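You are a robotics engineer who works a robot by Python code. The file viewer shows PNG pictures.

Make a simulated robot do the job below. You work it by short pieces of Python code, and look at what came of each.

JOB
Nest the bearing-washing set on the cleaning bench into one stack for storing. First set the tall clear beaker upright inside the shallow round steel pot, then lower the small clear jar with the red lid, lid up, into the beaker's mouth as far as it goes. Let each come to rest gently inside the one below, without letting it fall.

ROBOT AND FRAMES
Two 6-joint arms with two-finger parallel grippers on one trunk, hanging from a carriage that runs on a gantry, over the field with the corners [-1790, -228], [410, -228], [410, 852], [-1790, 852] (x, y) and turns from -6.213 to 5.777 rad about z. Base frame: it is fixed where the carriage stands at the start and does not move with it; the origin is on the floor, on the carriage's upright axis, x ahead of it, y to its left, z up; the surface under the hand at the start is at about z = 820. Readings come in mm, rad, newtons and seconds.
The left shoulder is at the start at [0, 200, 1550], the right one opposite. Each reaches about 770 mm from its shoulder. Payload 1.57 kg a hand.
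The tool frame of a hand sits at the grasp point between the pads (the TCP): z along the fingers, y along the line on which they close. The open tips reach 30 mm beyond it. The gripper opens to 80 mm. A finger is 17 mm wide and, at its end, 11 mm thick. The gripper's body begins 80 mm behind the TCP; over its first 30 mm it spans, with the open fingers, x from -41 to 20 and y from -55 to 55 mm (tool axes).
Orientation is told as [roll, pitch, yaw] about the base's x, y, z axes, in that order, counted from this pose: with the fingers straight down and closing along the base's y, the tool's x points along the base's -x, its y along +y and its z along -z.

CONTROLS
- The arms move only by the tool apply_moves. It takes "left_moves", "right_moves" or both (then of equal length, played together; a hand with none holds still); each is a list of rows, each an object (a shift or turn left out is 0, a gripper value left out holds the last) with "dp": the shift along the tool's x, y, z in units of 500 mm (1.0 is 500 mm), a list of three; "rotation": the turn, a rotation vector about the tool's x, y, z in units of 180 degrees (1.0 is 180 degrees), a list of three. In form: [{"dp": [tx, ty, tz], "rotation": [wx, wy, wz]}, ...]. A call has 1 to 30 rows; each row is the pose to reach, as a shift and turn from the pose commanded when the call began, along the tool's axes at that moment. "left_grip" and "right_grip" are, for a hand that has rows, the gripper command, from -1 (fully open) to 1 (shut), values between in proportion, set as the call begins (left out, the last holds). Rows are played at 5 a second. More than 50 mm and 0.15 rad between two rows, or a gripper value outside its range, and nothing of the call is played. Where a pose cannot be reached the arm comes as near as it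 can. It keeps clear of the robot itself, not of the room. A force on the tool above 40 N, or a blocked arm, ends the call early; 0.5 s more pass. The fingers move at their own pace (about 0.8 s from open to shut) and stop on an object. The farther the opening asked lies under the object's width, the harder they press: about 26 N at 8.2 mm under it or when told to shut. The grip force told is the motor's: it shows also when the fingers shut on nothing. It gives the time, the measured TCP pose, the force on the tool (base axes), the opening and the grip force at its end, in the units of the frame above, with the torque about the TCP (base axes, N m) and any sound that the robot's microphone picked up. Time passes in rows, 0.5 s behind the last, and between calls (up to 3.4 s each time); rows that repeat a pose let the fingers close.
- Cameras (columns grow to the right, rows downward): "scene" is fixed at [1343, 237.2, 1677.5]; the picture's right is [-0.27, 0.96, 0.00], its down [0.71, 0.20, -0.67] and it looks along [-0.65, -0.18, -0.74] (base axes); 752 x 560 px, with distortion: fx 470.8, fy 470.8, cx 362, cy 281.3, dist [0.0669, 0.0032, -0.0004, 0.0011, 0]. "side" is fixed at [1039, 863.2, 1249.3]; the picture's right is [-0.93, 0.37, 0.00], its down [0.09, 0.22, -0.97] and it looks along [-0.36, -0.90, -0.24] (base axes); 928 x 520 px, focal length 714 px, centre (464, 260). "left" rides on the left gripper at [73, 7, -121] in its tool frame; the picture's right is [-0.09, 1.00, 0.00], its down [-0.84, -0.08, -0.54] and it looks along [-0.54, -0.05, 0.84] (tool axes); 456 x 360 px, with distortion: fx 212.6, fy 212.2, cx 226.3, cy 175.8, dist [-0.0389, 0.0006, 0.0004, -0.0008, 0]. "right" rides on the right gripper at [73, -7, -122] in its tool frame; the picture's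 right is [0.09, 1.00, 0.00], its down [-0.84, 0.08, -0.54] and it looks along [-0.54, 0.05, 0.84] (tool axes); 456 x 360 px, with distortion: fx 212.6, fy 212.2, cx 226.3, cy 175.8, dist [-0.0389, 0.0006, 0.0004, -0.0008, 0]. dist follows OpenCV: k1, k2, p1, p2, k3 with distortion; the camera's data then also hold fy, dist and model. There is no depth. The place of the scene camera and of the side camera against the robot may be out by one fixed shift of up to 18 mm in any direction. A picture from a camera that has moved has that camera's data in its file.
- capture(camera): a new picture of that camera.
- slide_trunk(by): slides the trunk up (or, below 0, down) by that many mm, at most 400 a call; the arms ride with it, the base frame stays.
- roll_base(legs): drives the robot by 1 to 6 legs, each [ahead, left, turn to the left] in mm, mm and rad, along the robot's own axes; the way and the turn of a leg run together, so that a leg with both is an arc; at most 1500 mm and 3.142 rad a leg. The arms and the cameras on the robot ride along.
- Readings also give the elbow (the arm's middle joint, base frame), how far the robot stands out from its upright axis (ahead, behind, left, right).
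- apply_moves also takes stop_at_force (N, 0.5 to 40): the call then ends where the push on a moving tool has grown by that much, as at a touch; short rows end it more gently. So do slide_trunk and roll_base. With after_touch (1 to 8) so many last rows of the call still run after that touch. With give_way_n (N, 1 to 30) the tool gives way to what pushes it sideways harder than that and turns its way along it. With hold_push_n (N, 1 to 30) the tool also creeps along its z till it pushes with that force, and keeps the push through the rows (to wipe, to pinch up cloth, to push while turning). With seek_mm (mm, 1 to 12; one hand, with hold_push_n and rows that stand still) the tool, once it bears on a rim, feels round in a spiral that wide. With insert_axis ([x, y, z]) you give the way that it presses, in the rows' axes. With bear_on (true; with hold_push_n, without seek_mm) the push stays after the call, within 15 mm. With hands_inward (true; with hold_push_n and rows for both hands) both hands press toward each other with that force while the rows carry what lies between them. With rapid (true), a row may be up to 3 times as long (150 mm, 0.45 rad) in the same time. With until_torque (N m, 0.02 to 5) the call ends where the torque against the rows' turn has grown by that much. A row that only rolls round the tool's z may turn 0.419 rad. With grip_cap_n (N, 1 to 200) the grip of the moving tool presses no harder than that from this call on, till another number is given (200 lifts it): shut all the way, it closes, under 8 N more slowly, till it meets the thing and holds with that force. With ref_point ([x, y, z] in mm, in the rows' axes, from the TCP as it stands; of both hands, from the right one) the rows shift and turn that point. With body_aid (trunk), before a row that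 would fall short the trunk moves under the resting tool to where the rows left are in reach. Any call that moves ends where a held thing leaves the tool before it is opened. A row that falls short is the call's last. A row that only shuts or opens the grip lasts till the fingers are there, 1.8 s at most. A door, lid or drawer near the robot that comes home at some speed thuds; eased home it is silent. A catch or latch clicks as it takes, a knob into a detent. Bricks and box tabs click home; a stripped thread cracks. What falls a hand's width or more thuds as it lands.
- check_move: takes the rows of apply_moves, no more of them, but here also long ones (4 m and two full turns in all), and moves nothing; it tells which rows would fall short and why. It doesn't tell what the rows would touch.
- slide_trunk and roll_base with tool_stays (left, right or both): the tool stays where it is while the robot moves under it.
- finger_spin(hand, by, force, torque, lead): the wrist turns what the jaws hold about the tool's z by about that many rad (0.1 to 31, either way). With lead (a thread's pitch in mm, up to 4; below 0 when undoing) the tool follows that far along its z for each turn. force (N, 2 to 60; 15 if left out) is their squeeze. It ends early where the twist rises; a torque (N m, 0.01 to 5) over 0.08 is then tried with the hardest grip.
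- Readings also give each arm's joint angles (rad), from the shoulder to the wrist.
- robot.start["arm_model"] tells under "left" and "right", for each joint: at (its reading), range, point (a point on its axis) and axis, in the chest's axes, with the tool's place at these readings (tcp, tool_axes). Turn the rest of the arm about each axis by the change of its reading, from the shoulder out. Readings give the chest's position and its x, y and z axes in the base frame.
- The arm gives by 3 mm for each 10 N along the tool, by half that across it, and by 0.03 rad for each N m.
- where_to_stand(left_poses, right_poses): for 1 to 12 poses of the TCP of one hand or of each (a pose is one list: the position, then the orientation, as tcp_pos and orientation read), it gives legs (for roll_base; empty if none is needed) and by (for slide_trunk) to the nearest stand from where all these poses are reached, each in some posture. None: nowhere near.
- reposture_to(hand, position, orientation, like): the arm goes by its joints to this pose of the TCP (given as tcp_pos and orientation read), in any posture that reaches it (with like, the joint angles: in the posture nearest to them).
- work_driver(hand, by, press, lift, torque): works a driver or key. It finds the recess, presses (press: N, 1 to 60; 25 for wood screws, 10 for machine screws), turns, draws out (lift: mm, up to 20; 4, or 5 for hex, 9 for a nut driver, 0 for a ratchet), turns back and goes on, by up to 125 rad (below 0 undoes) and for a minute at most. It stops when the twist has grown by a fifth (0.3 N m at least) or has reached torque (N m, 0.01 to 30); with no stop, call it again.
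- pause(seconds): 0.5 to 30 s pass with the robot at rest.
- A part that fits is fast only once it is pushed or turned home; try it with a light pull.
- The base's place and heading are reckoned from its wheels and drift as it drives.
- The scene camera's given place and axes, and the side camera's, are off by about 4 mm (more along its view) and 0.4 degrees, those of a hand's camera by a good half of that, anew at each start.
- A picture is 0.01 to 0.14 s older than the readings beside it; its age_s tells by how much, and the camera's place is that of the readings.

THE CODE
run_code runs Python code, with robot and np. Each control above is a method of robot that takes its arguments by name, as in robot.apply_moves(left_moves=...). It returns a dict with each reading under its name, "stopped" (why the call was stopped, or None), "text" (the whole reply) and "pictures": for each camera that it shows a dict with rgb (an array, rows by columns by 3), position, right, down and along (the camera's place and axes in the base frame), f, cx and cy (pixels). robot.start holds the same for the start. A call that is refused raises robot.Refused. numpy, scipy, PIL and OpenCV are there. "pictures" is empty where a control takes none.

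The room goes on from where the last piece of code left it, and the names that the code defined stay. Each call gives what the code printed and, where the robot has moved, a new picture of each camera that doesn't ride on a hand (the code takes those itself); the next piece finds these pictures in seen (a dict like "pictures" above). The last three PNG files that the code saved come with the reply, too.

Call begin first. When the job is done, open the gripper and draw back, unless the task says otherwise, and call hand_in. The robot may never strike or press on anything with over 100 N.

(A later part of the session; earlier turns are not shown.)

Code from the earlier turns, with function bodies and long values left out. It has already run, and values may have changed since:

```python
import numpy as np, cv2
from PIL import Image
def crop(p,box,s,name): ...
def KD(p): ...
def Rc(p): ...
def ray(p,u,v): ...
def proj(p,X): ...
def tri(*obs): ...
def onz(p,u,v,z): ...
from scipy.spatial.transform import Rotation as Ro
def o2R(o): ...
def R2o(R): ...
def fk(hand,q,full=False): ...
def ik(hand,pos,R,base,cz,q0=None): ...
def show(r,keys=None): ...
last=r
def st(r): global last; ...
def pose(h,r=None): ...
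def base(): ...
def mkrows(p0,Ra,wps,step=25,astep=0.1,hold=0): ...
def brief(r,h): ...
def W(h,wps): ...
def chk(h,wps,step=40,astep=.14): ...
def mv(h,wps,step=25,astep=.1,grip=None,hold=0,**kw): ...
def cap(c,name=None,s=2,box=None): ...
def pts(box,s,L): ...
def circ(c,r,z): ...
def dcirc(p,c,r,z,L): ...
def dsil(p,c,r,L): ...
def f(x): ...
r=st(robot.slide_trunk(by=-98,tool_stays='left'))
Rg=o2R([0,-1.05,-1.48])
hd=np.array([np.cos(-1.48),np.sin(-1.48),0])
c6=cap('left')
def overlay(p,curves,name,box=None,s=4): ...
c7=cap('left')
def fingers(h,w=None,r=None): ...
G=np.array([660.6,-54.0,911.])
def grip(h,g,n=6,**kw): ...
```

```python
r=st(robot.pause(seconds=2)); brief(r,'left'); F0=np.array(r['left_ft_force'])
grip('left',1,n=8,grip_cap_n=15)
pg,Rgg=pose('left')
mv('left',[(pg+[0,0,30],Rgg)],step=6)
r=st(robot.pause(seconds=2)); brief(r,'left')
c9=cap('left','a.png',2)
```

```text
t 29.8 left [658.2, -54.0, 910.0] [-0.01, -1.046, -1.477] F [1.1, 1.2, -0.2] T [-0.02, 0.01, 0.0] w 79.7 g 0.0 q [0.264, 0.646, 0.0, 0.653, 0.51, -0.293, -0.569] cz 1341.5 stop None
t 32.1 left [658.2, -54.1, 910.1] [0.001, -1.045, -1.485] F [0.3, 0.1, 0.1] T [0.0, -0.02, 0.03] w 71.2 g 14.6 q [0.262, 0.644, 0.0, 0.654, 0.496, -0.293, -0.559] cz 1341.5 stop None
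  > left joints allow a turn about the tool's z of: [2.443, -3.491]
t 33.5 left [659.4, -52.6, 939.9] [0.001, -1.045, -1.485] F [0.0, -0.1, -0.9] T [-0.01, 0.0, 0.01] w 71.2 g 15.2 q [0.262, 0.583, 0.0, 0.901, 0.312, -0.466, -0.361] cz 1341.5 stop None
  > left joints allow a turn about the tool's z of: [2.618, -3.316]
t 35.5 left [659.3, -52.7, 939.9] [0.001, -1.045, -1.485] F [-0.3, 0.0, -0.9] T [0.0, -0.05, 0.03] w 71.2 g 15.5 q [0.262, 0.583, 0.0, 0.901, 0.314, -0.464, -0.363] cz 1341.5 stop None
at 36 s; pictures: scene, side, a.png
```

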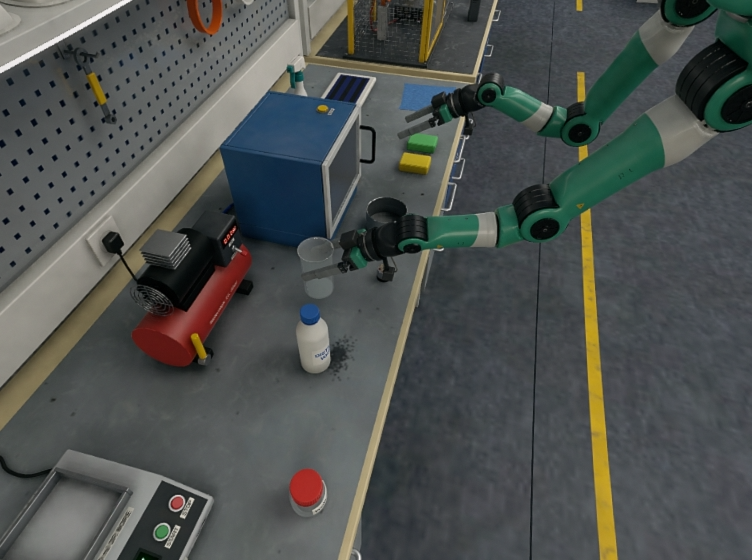

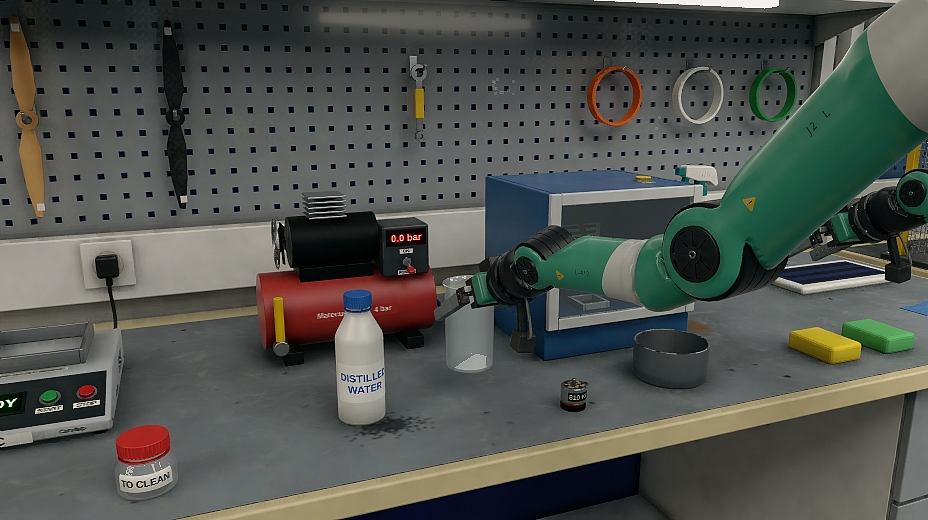

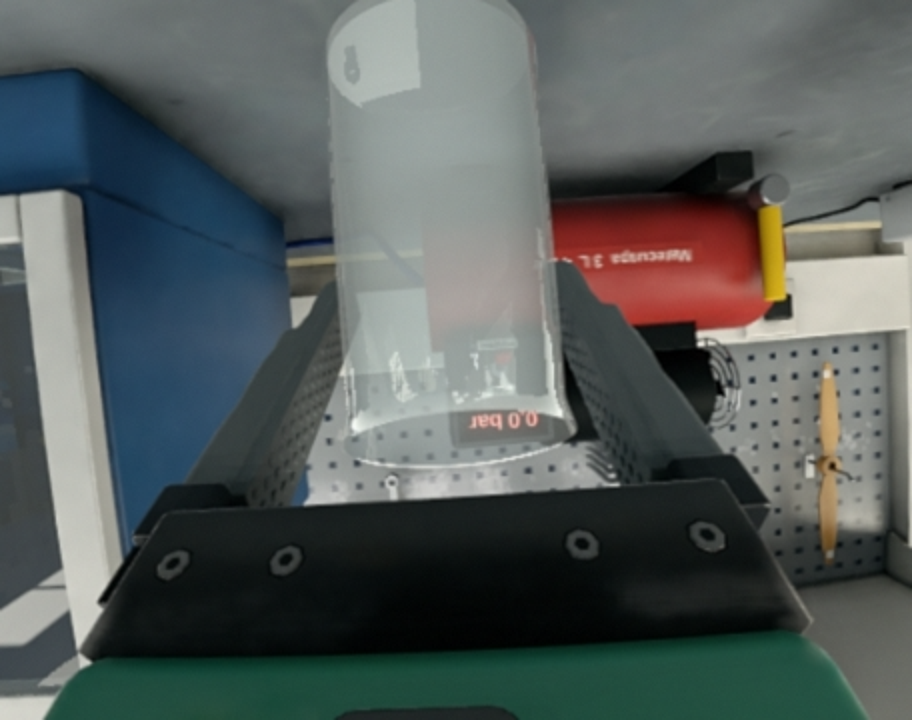

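```python
Rp=o2R([0,-1.045,-1.85])
mv('left',[([655,-45,995],o2R([0,-1.045,-1.485])),([630,35,995],o2R([0,-1.045,-1.5]))],step=15)
mv('left',[([372,39,995],Rp)],step=15,hold=2)
c10=cap('left')
S3=cap('scene');Sd3=cap('side')
overlay(c10,[circ((372,39),55,872),circ((372,39),55,817)],'a.png',None,3)
crop(S3,(330,130,450,260),7,'b.png')
```

```text
t 38.0 left [629.2, 34.9, 994.8] [0.002, -1.041, -1.503] F [-0.7, 0.1, -0.2] T [-0.01, 0.02, -0.02] w 71.2 g 14.9 q [0.25, 0.236, 0.0, 1.707, 0.178, -0.915, -0.194] cz 1341.5 stop None
  > left joints allow a turn about the tool's z of: [2.793, -3.142]
t 42.1 left [372.4, 39.2, 995.4] [-0.007, -1.047, -1.845] F [0.1, 0.3, -0.2] T [0.02, -0.01, -0.01] w 71.2 g 15.4 q [-0.314, 0.274, 0.0, 1.648, -0.056, -0.876, 0.065] cz 1341.5 stop None
  > left joints allow a turn about the tool's z of: [2.967, -2.967]
at 42 s; pictures: scene, side, a.png, b.png
```

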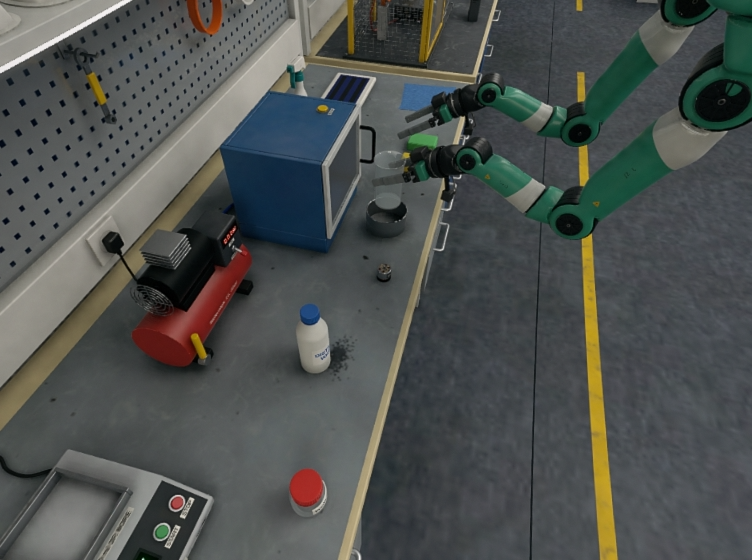

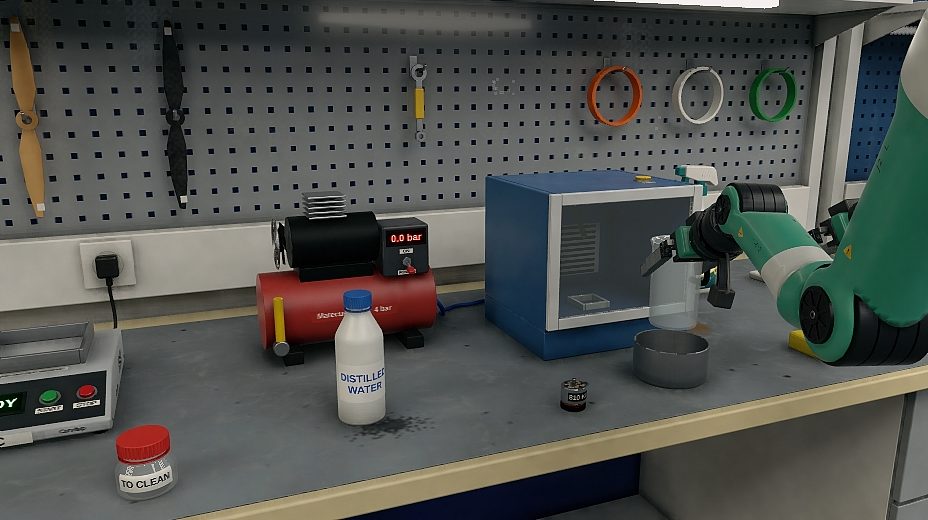

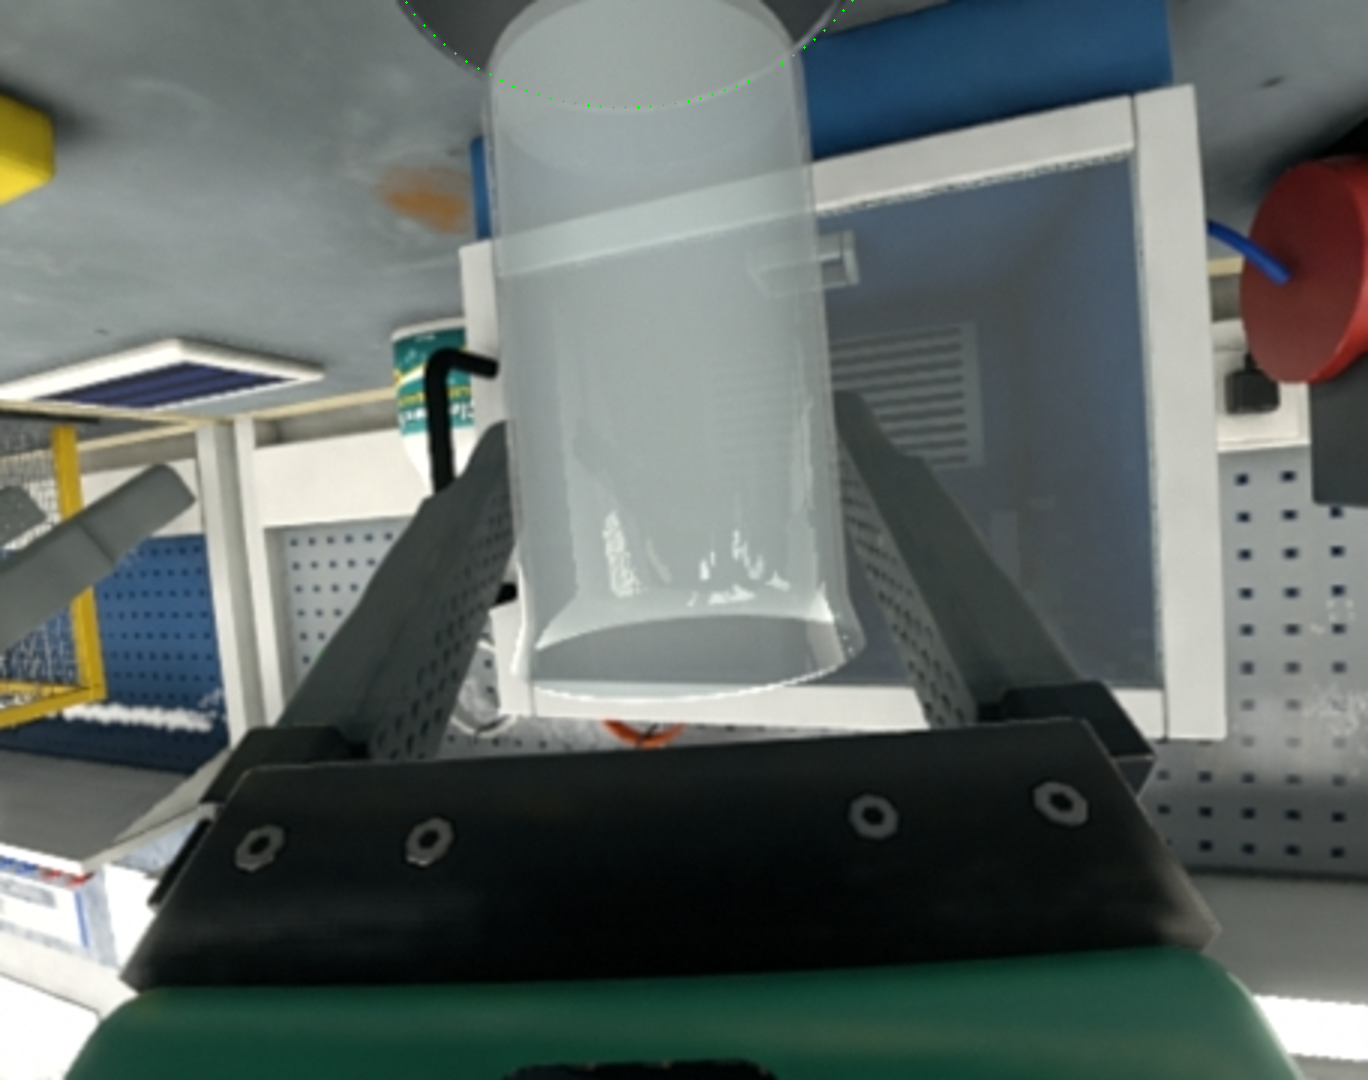

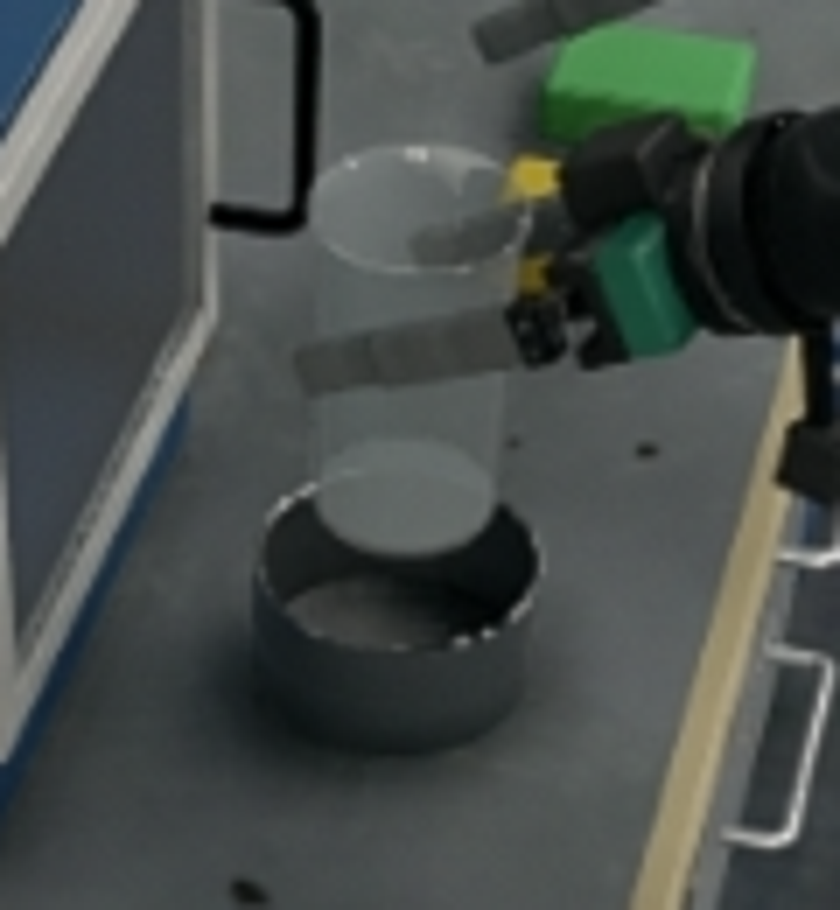

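```python
mv('left',[([373,39,928],Rp)],step=5,stop_at_force=4)
c11=cap('left','a.png',2)
if not last['stopped']:
    p,R=pose('left')
    mv('left',[([373,39,906],Rp)],step=1,stop_at_force=2.5)
    r=st(robot.pause(seconds=1)); brief(r,'left')
c12=cap('left','b.png',2)
```

```text
t 45.3 left [374.1, 37.3, 928.7] [0.006, -1.045, -1.856] F [0.7, 0.2, -1.5] T [0.02, -0.03, -0.01] w 71.2 g 15.6 q [-0.314, 0.258, 0.0, 1.386, -0.082, -0.602, 0.091] cz 1341.5 stop None
  > left joints allow a turn about the tool's z of: [2.967, -2.793]
t 49.2 left [371.7, 39.4, 914.7] [0.006, -1.045, -1.856] F [-0.6, -0.9, 1.3] T [-0.04, 0.03, 0.01] w 71.2 g 15.1 q [-0.318, 0.26, 0.0, 1.328, -0.094, -0.548, 0.105] cz 1341.4 stop stopped in row 17 (left hand): the force on the tool changed by as much as was asked; the commanded pose now lies on the row's line, as far along as the tool got
  > left joints allow a turn about the tool's z of: [3.142, -2.793]
  > stopped in row 17 (left hand): the force on the tool changed by as much as was asked; the commanded pose now lies on the row's line, as far along as the tool got
t 50.2 left [371.7, 39.4, 914.7] [0.006, -1.045, -1.856] F [0.1, -0.8, 0.0] T [0.0, 0.01, 0.02] w 71.2 g 15.2 q [-0.318, 0.262, 0.0, 1.328, -0.094, -0.548, 0.105] cz 1341.5 stop None
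at 50 s; pictures: scene, side, a.png, b.png
```

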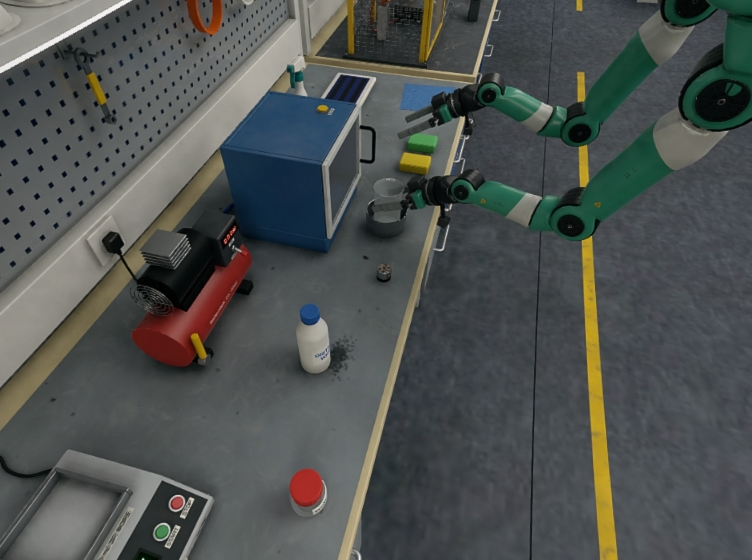

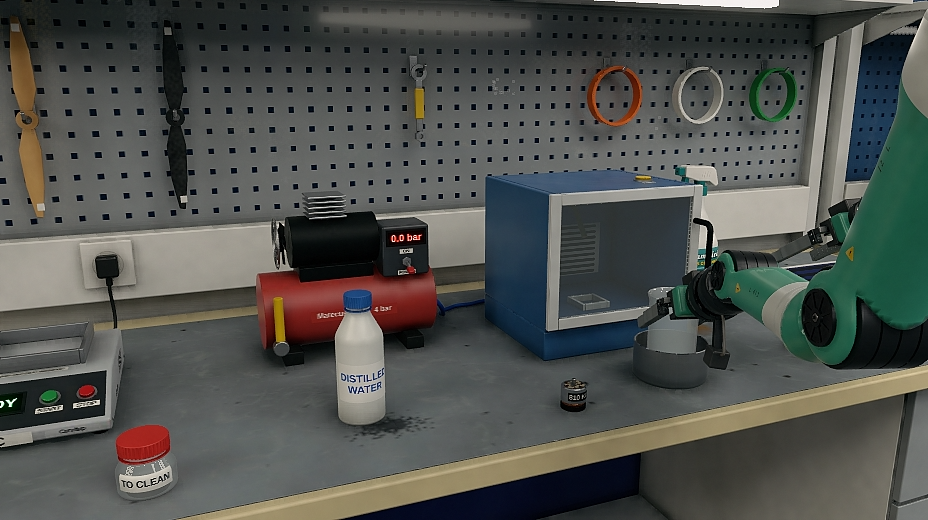

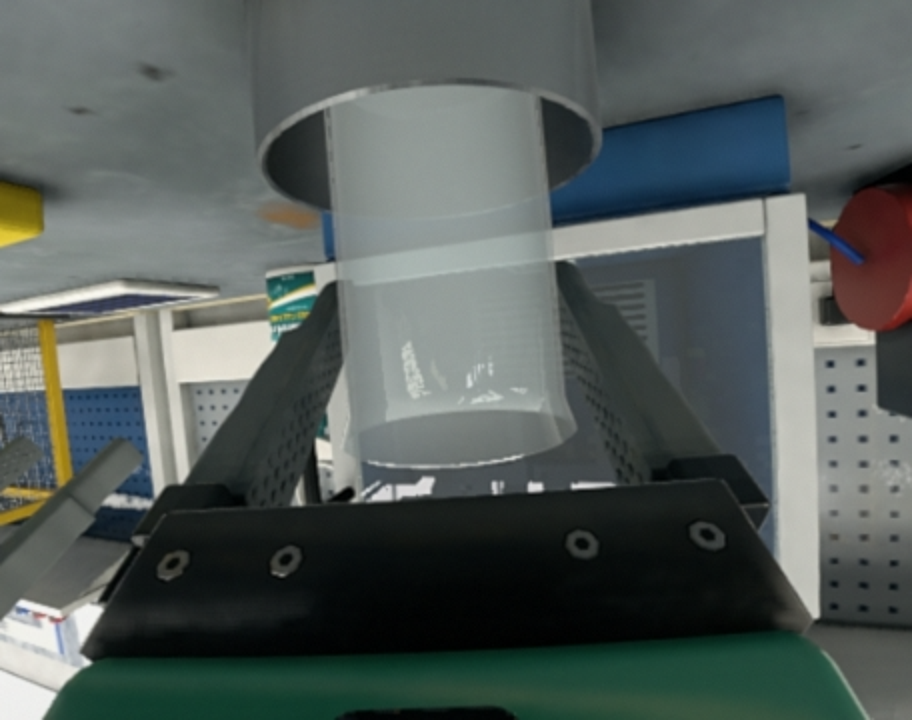

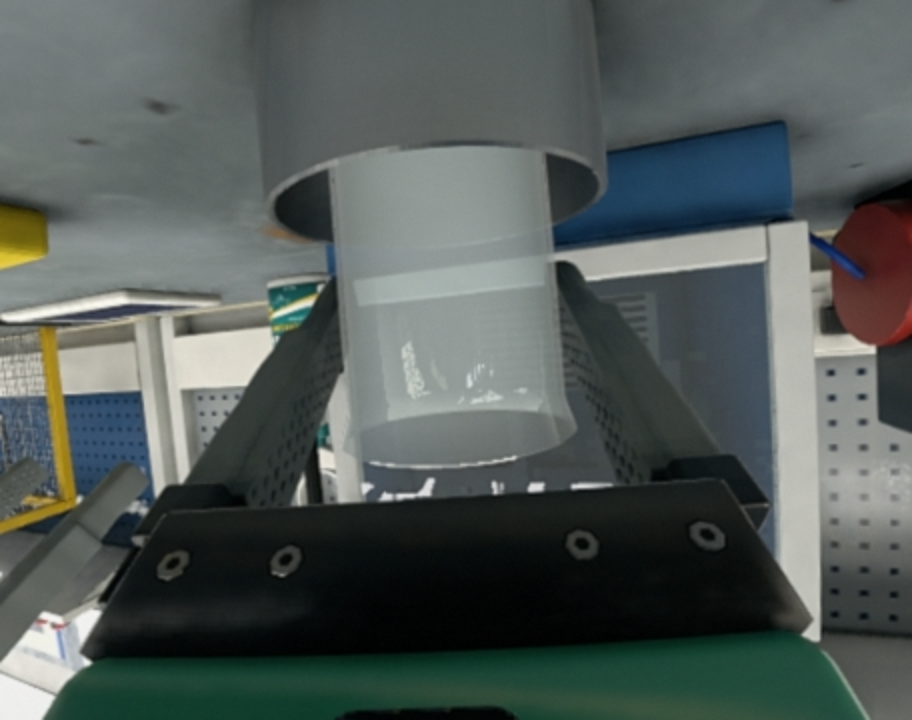

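```python
grip('left',-1,n=5)
p,R=pose('left'); hd=np.array([np.cos(-1.856),np.sin(-1.856),0])
mv('left',[(p-80*hd+[0,0,8],R)],step=6,stop_at_force=3)
c13=cap('left','a.png',3)
mv('left',[(p-80*hd+[0,0,45],R)],step=15,hold=2)
c14=cap('left','b.png',3)
```

```text
t 51.5 left [371.7, 39.4, 914.7] [0.006, -1.045, -1.856] F [0.0, 0.8, -1.0] T [-0.01, 0.0, 0.0] w 80.2 g 0.0 q [-0.318, 0.262, 0.0, 1.326, -0.094, -0.548, 0.105] cz 1341.5 stop None
  > left joints allow a turn about the tool's z of: [3.142, -2.793]
t 55.2 left [395.0, 116.5, 922.1] [0.006, -1.045, -1.856] F [-0.2, -0.6, -0.4] T [0.0, 0.02, 0.02] w 80.2 g 0.0 q [-0.333, -0.016, 0.0, 1.717, -0.101, -0.663, 0.112] cz 1341.5 stop None
  > left joints allow a turn about the tool's z of: [3.142, -2.793]
t 56.3 left [392.2, 115.8, 960.2] [0.007, -1.043, -1.857] F [-0.3, 0.1, 0.1] T [-0.04, 0.01, 0.03] w 80.2 g 0.0 q [-0.335, -0.005, 0.0, 1.869, -0.087, -0.824, 0.093] cz 1341.5 stop None
  > left joints allow a turn about the tool's z of: [2.967, -2.793]
at 56 s; pictures: scene, side, a.png, b.png
```

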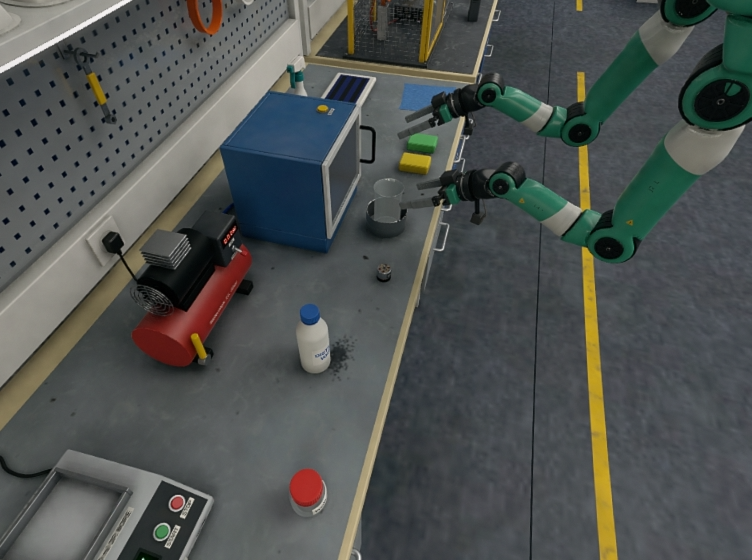

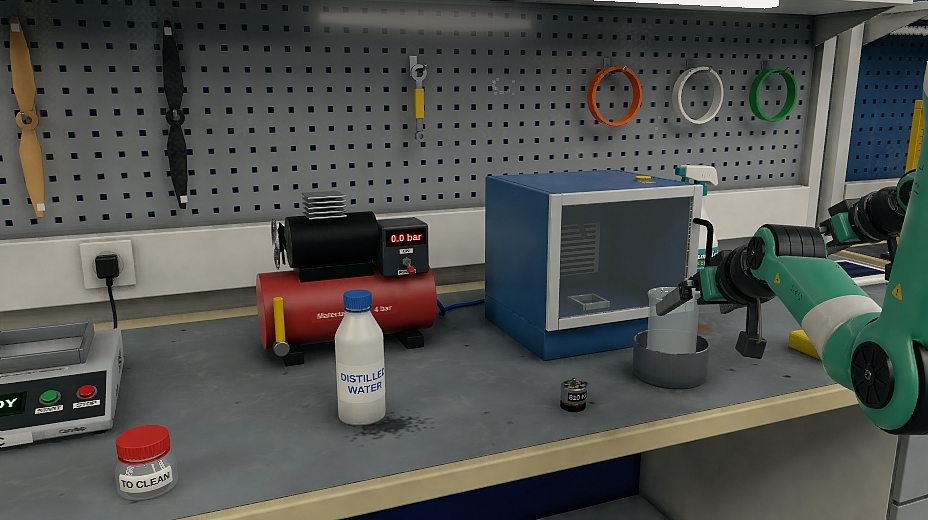

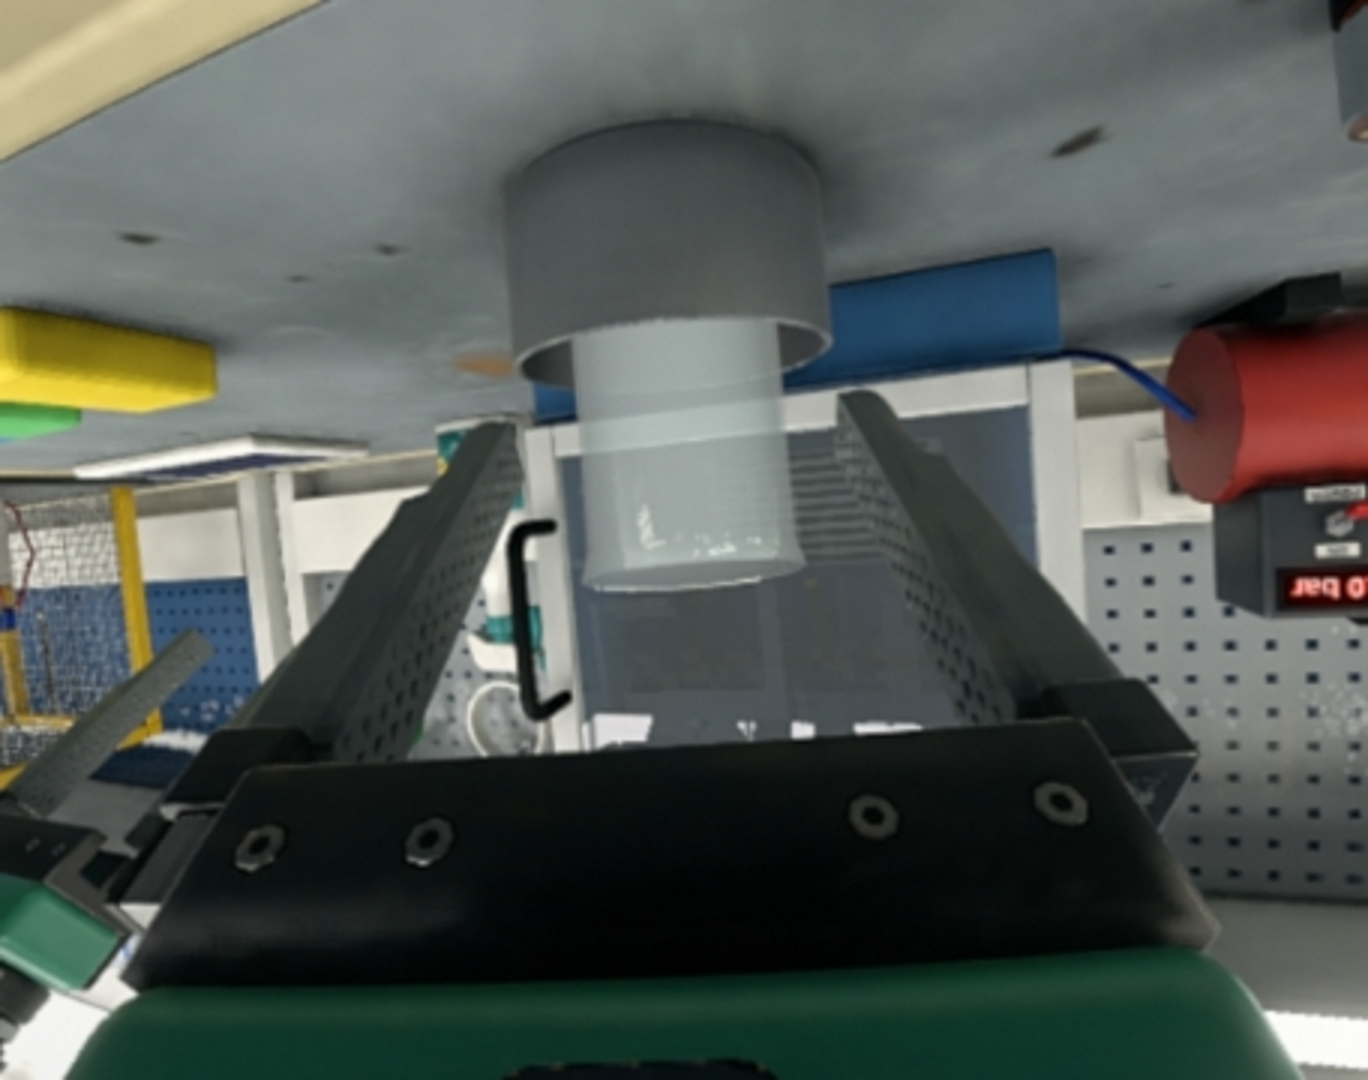

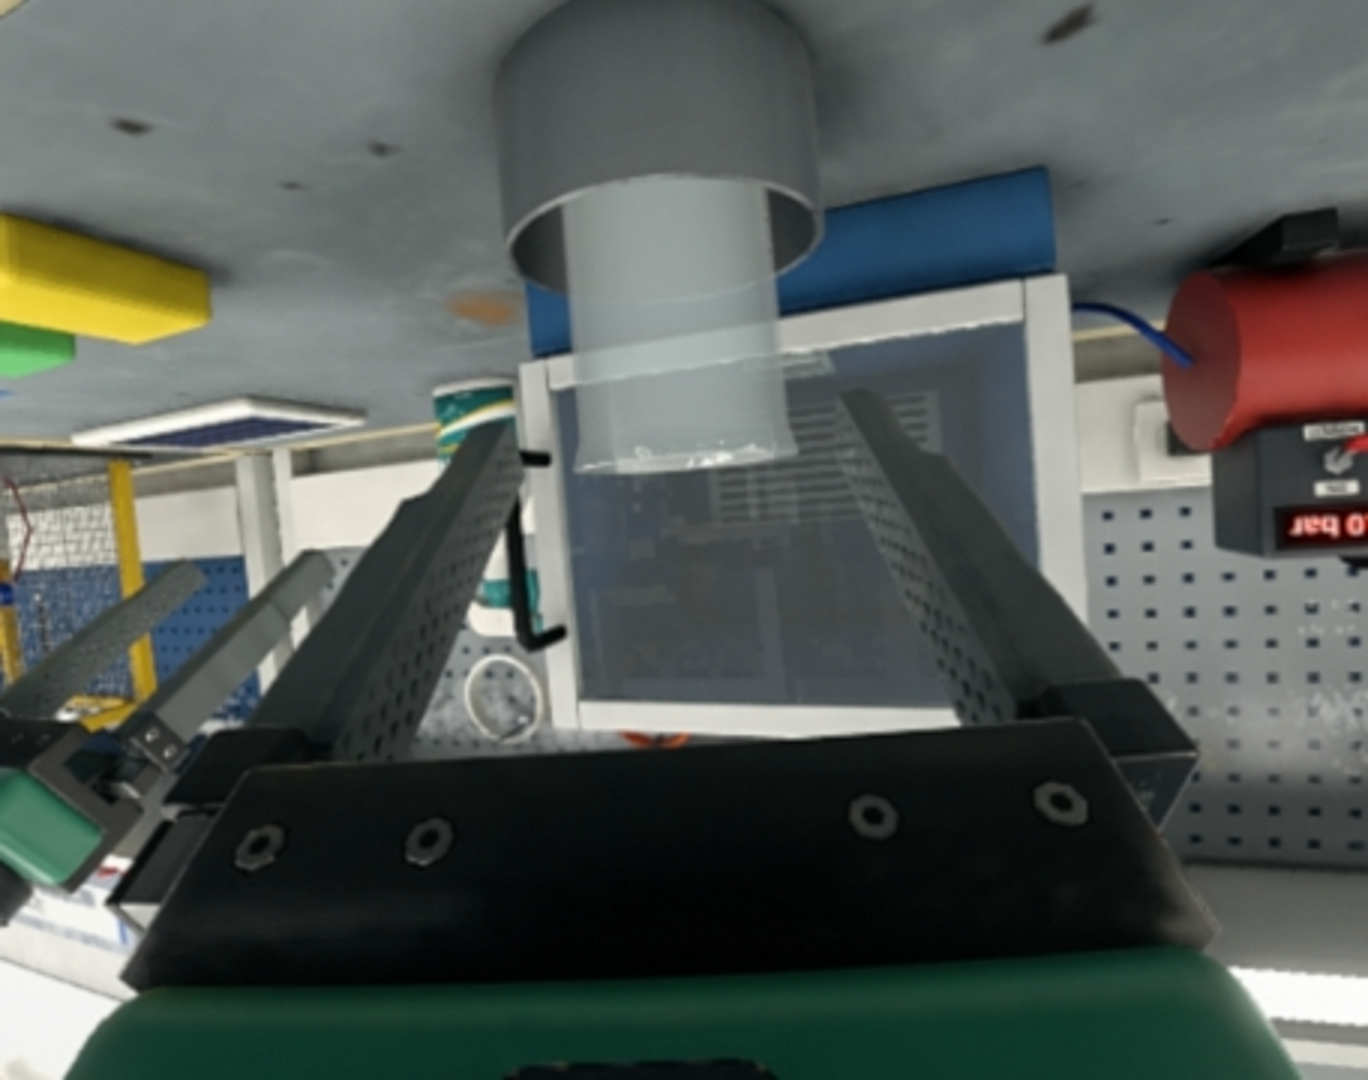

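```python
crop(c14,(260,115,400,255),8,'a.png'); crop(c14,(60,125,200,265),8,'b.png')
p,R=pose('left')
def tool_on_x(c,u,v,x,p,R):
    o,d=ray(c,u,v); o=R.T@(o-p); d=R.T@d
    return (o+d*(x-o[0])/d[0]).round(1)
for u,v in [(838,397),(878,395),(921,452),(948,460),(1110,680),(1040,715),(515,425),(480,425),(430,492),(405,502),(255,722)]:
    print((u,v),tool_on_x(c14,u/3+3,v/3+5,8.5,p,R))
crop(c11,(150,40,310,240),6,'c.png')
```

```text
(838, 397) [ 8.5 43.6 25.2]
(878, 395) [ 8.5 53.3 24.5]
(921, 452) [ 8.5 53.8 -6.2]
(948, 460) [  8.5  57.8 -10.3]
(1110, 680) [  8.5  57.1 -68.6]
(1040, 715) [  8.5  46.2 -73.1]
(515, 425) [  8.5 -37.9  25. ]
(480, 425) [  8.5 -47.5  27. ]
(430, 492) [  8.5 -50.   -6.2]
(405, 502) [  8.5 -54.3  -9.6]
(255, 722) [  8.5 -55.4 -66.6]
at 56 s; pictures: a.png, b.png, c.png
```

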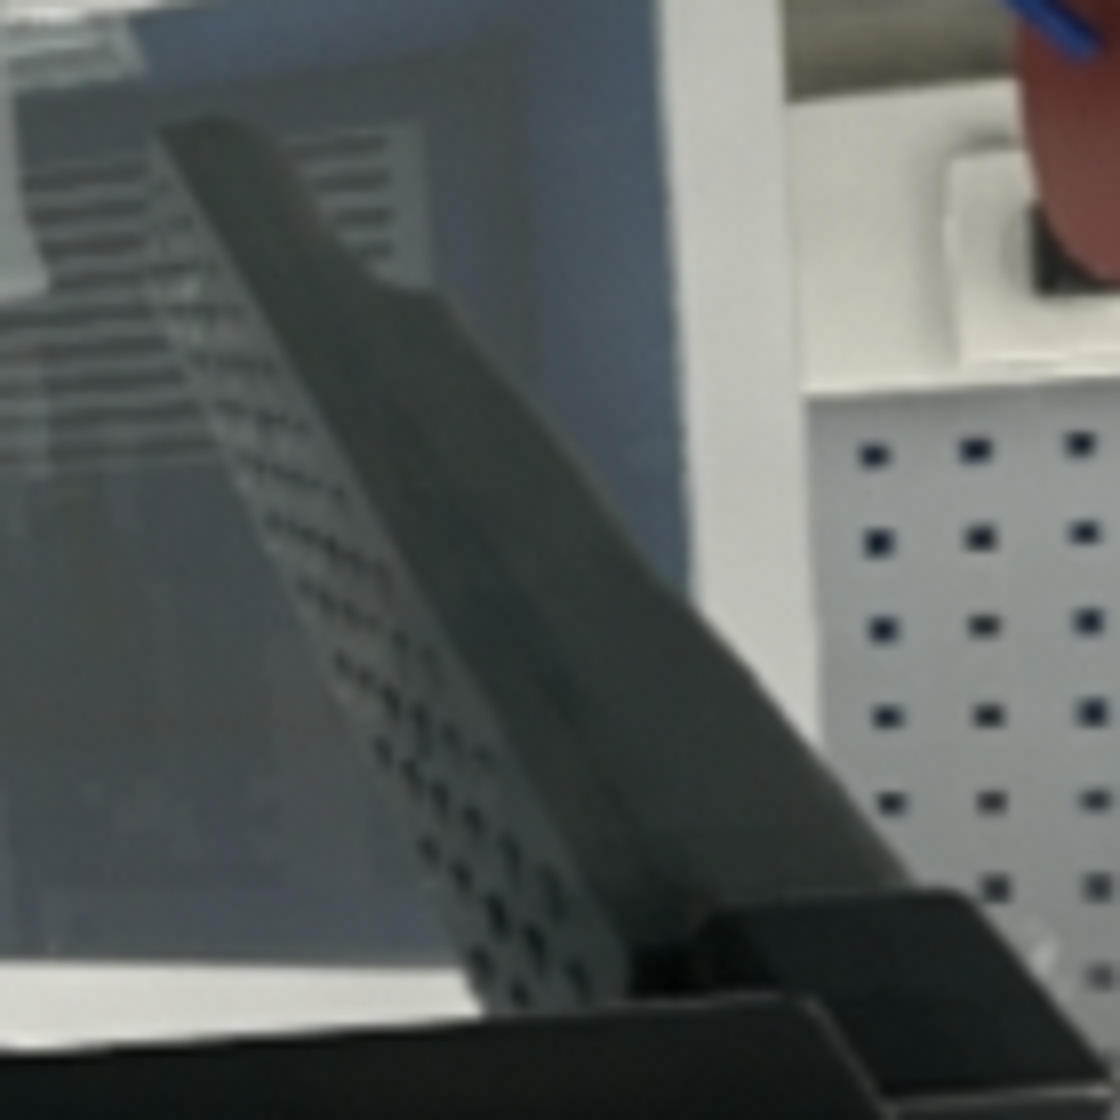

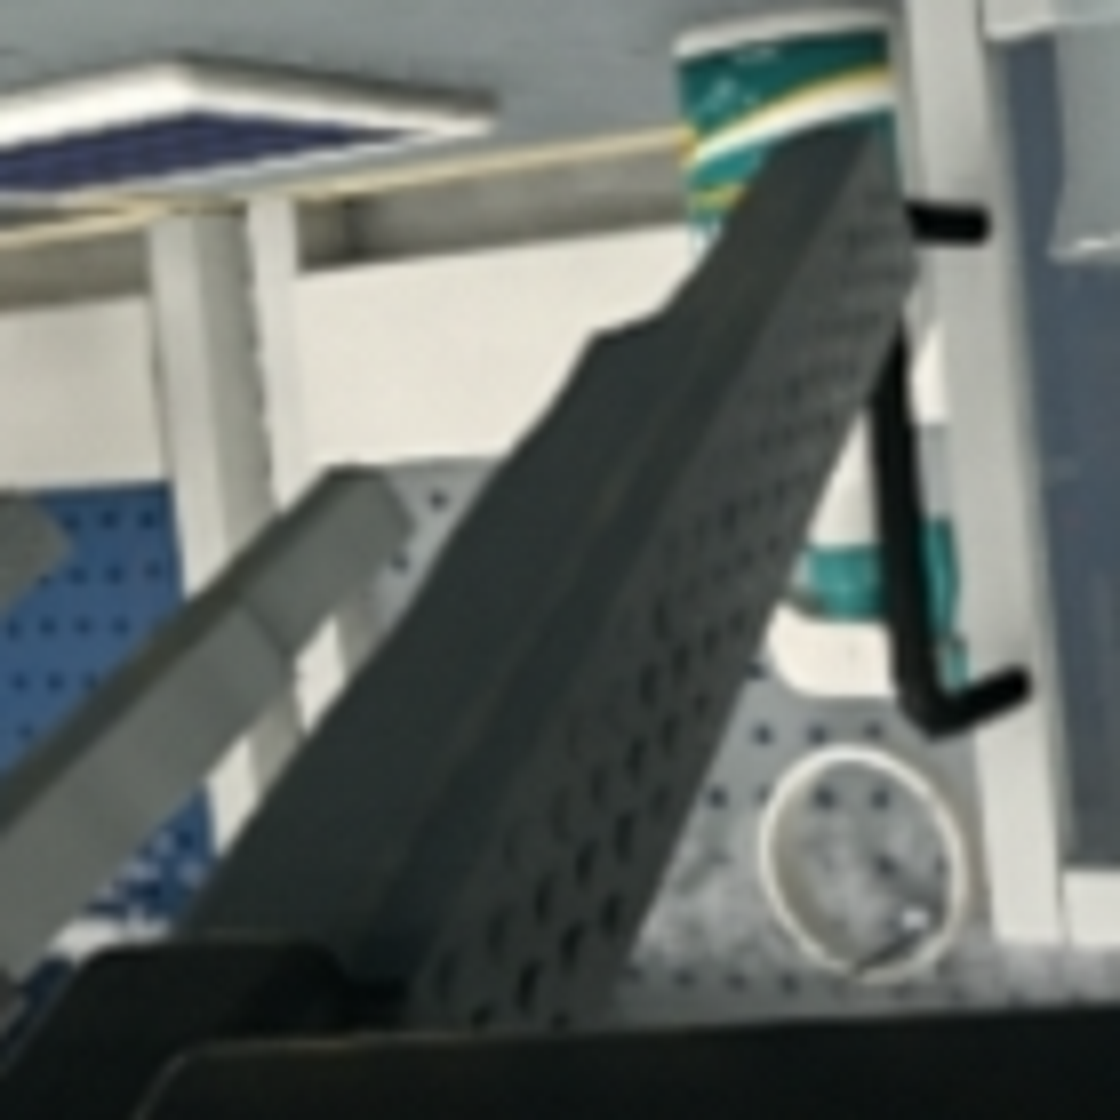

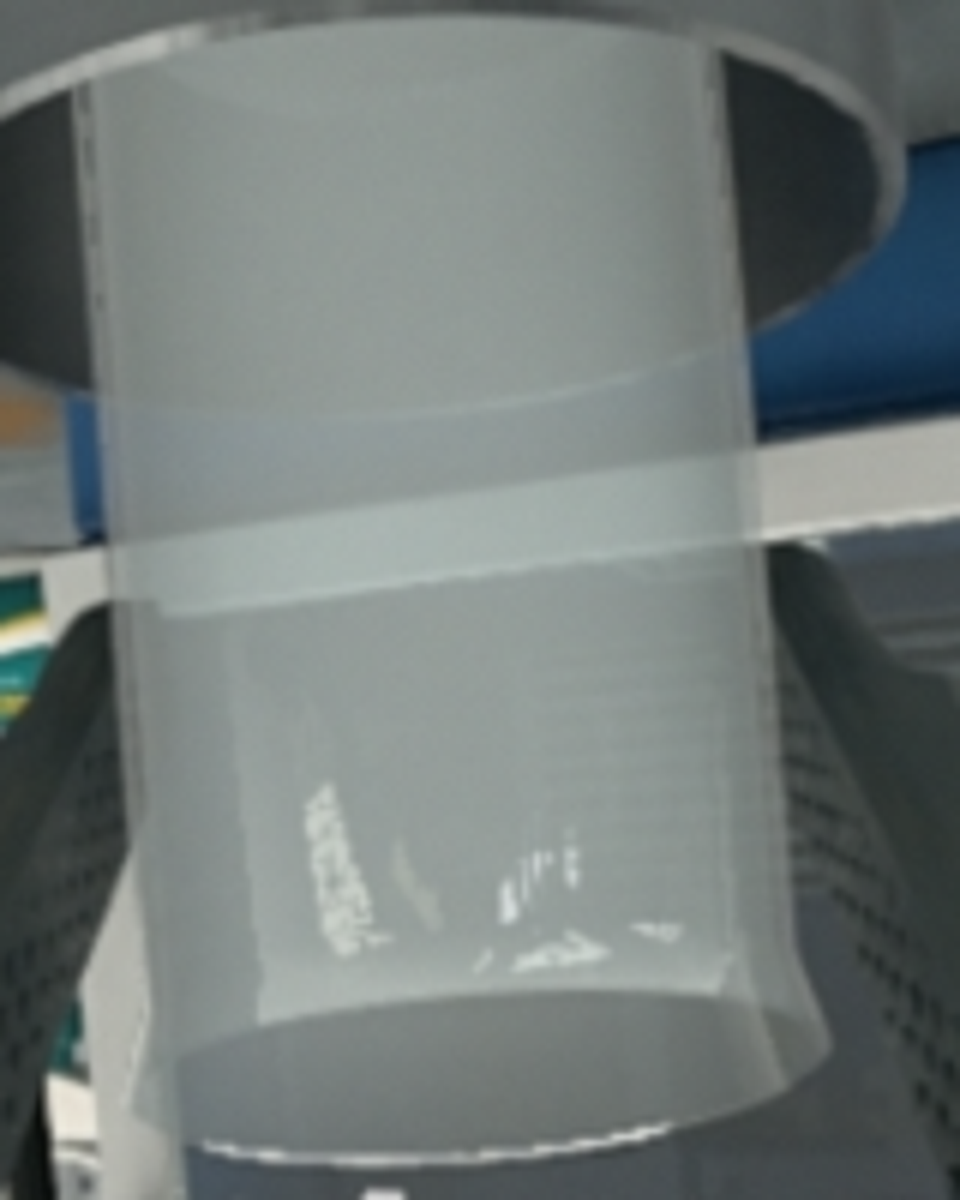

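```python
r=st(robot.slide_trunk(by=110)); brief(r,'left')
def shoulder(h):
    b,cz=base(); s=199.6*(1 if h=='left' else -1)
    return np.array([b[0]-s*np.sin(b[2]),b[1]+s*np.cos(b[2]),cz])
def swing(h,ang,n=None):
    p,R=pose(h); s=shoulder(h); n=n or int(np.ceil(abs(ang)/0.07)); w=[]
    for i in range(1,n+1):
        Q=Ro.from_euler('z',ang*i/n).as_matrix(); w.append((s+Q@(p-s),Q@R))
    return w
w=swing('left',1.45); chk('left',w,45); mv('left',w,step=45,astep=.14)
w=swing('right',-1.3); chk('right',w,45); mv('right',w,step=45,astep=.14)
```

```text
t 58.2 left [394.1, 115.8, 1070.6] [0.007, -1.044, -1.853] F [-0.6, -0.9, 0.4] T [-0.01, 0.03, 0.0] w 80.2 g 0.0 q [-0.335, -0.005, 0.0, 1.871, -0.087, -0.826, 0.093] cz 1450.9 stop None
21 every row is in reach
t 63.0 left [955.1, 357.6, 1068.3] [-0.005, -1.039, -0.399] F [0.0, 0.2, 0.3] T [0.0, 0.0, -0.01] w 80.2 g 0.1 q [1.119, -0.009, 0.0, 1.866, -0.072, -0.819, 0.082] cz 1450.9 stop None
  > left joints allow a turn about the tool's z of: [2.967, -2.793]
19 every row is in reach
t 67.4 right [-363.0, 429.2, 1103.4] [-0.003, -1.009, -2.885] F [-0.1, 0.8, 0.3] T [0.0, -0.04, 0.01] w 80.3 g 0.1 q [1.302, 0.222, 0.0, 1.749, 0.003, -0.962, -0.005] cz 1450.9 stop None
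  > right joints allow a turn about the tool's z of: [2.967, -2.967]
at 67 s; pictures: scene, side
```

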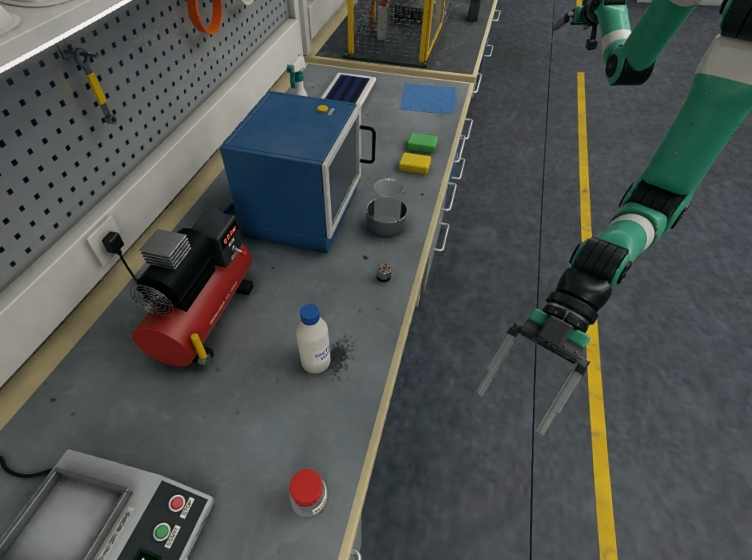

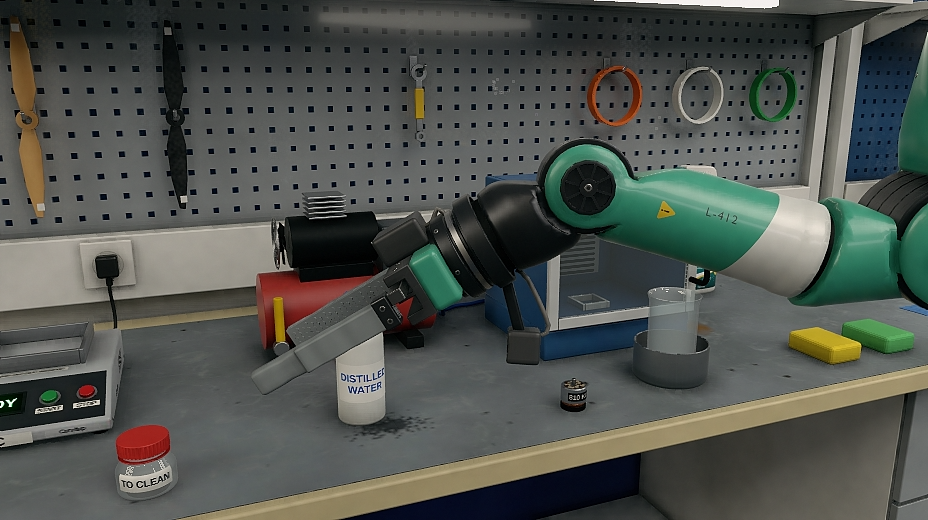

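```python
r=st(robot.roll_base(legs=[[255,68,0]])); brief(r,'left'); print(base())
b,cz=base(); s=shoulder('left'); J=np.array([1098,77,0.]); yj=np.arctan2(J[1]-s[1],J[0]-s[0]); print(s,yj)
for cz_ in (1450,1420,1390,1360):
    for al in (.35,.45,.6):
        print(cz_,al,[ (lambda t:(t[0][[3,5]].tolist(),t[1]))(ik('left',J+[0,0,z],o2R([0,-al,yj]),b,cz_,last['left_joint angles'])) for z in (890,930,960)])
```

```text
t 69.6 left [1019.3, 105.9, 1068.0] [-0.002, -1.041, -0.39] F [-0.3, 1.1, -0.2] T [0.0, -0.01, 0.0] w 80.2 g 0.1 q [1.11, -0.009, 0.0, 1.866, -0.093, -0.82, 0.105] cz 1451.7 stop None
([403.9, 300.2, -1.583], 1451.7)
[ 603.48513701  297.76420729 1451.7       ] -0.4198776698767313
1450 0.35 [([0.25, -0.62], 33.7), ([0.25, -0.73], 13.0), ([0.34, -0.87], 0.0)]
1450 0.45 [([0.25, -0.52], 25.2), ([0.25, -0.63], 3.0), ([0.7, -0.94], 0.0)]
1450 0.6 [([0.25, -0.35], 15.9), ([0.63, -0.65], 0.0), ([0.9, -0.85], 0.0)]
1420 0.35 [([0.25, -0.7], 17.9), ([0.34, -0.87], 0.0), ([0.34, -0.96], 11.8)]
1420 0.45 [([0.25, -0.6], 8.3), ([0.7, -0.94], 0.0), ([0.67, -0.96], 18.4)]
1420 0.6 [([0.47, -0.54], 0.0), ([0.9, -0.85], 0.0), ([1.06, -0.96], 4.8)]
1390 0.35 [([0.25, -0.79], 3.9), ([0.34, -0.96], 11.8), ([0.03, -0.88], 19.8)]
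1390 0.45 [([0.6, -0.87], 0.0), ([0.67, -0.96], 18.4), ([0.33, -0.96], 34.8)]
1390 0.6 [([0.83, -0.79], 0.0), ([1.06, -0.96], 4.8), ([1.15, -0.96], 22.7)]
1360 0.35 [([0.4, -0.96], 7.4), ([0.03, -0.88], 19.8), ([0.03, -0.96], 28.6)]
1360 0.45 [([0.7, -0.96], 11.7), ([0.33, -0.96], 34.8), ([0.03, -0.9], 41.7)]
1360 0.6 [([1.03, -0.95], 0.0), ([1.15, -0.96], 22.7), ([1.25, -0.96], 39.4)]
at 70 s; pictures: scene, side
```

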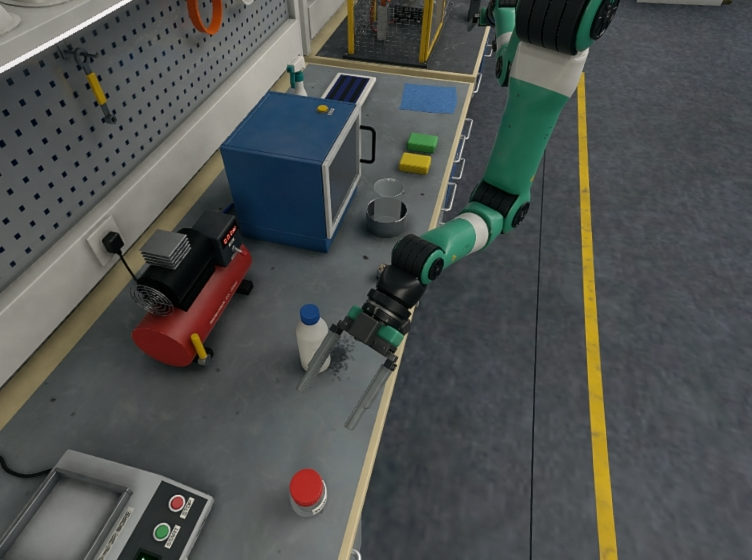

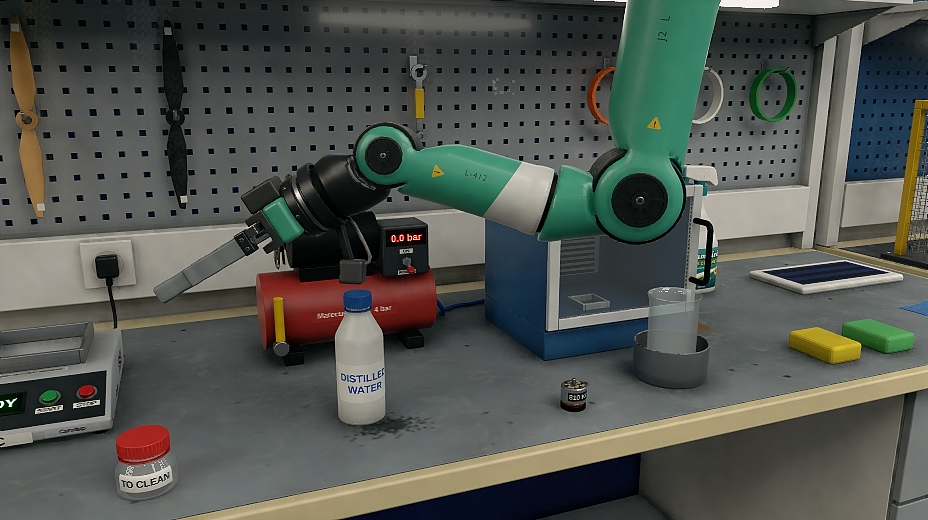

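```python
r=st(robot.slide_trunk(by=-45)); brief(r,'left')
Rj=o2R([0,-.62,yj]); hj=np.array([np.cos(yj),np.sin(yj),0])
w=[(J-60*hj+[0,0,975],o2R([0,-.85,yj])),(J-55*hj+[0,0,930],Rj)]
chk('left',w,20); mv('left',w,step=15,astep=.06,hold=2)
c15=cap('left')
overlay(c15,[circ(J,26.5,877),circ(J,31,822)],'a.png',(150,20,310,180),6)
```

```text
t 70.8 left [1019.4, 105.2, 1023.4] [-0.002, -1.041, -0.388] F [0.1, 0.0, -0.2] T [0.02, -0.01, -0.01] w 80.2 g 0.1 q [1.112, -0.009, 0.0, 1.861, -0.093, -0.813, 0.105] cz 1406.2 stop None
6 left hand would fall short: row 5, 6 (row 5: joint 5 at its end (1 is at the shoulder); short by 12.0 mm and 0.07 rad; the last pose is in reach with the trunk moved by 50.0 mm; with body_aid the robot looks for a place from which the rows are in reach)
t 72.4 left [1046.4, 99.7, 957.6] [-0.004, -0.768, -0.422] F [0.1, 0.0, -0.3] T [0.0, 0.03, -0.02] w 80.2 g 0.0 q [1.157, 0.195, 0.0, 1.524, 0.002, -0.949, 0.003] cz 1406.3 stop None
  > left hand out of reach, approached as far as the arm can: row 6 (row 6: joint 5 at its end (1 is at the shoulder); short by 5.0 mm and 0.035 rad)
  > left joints allow a turn about the tool's z of: [2.967, -2.967]
at 72 s; pictures: scene, side, a.png
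```

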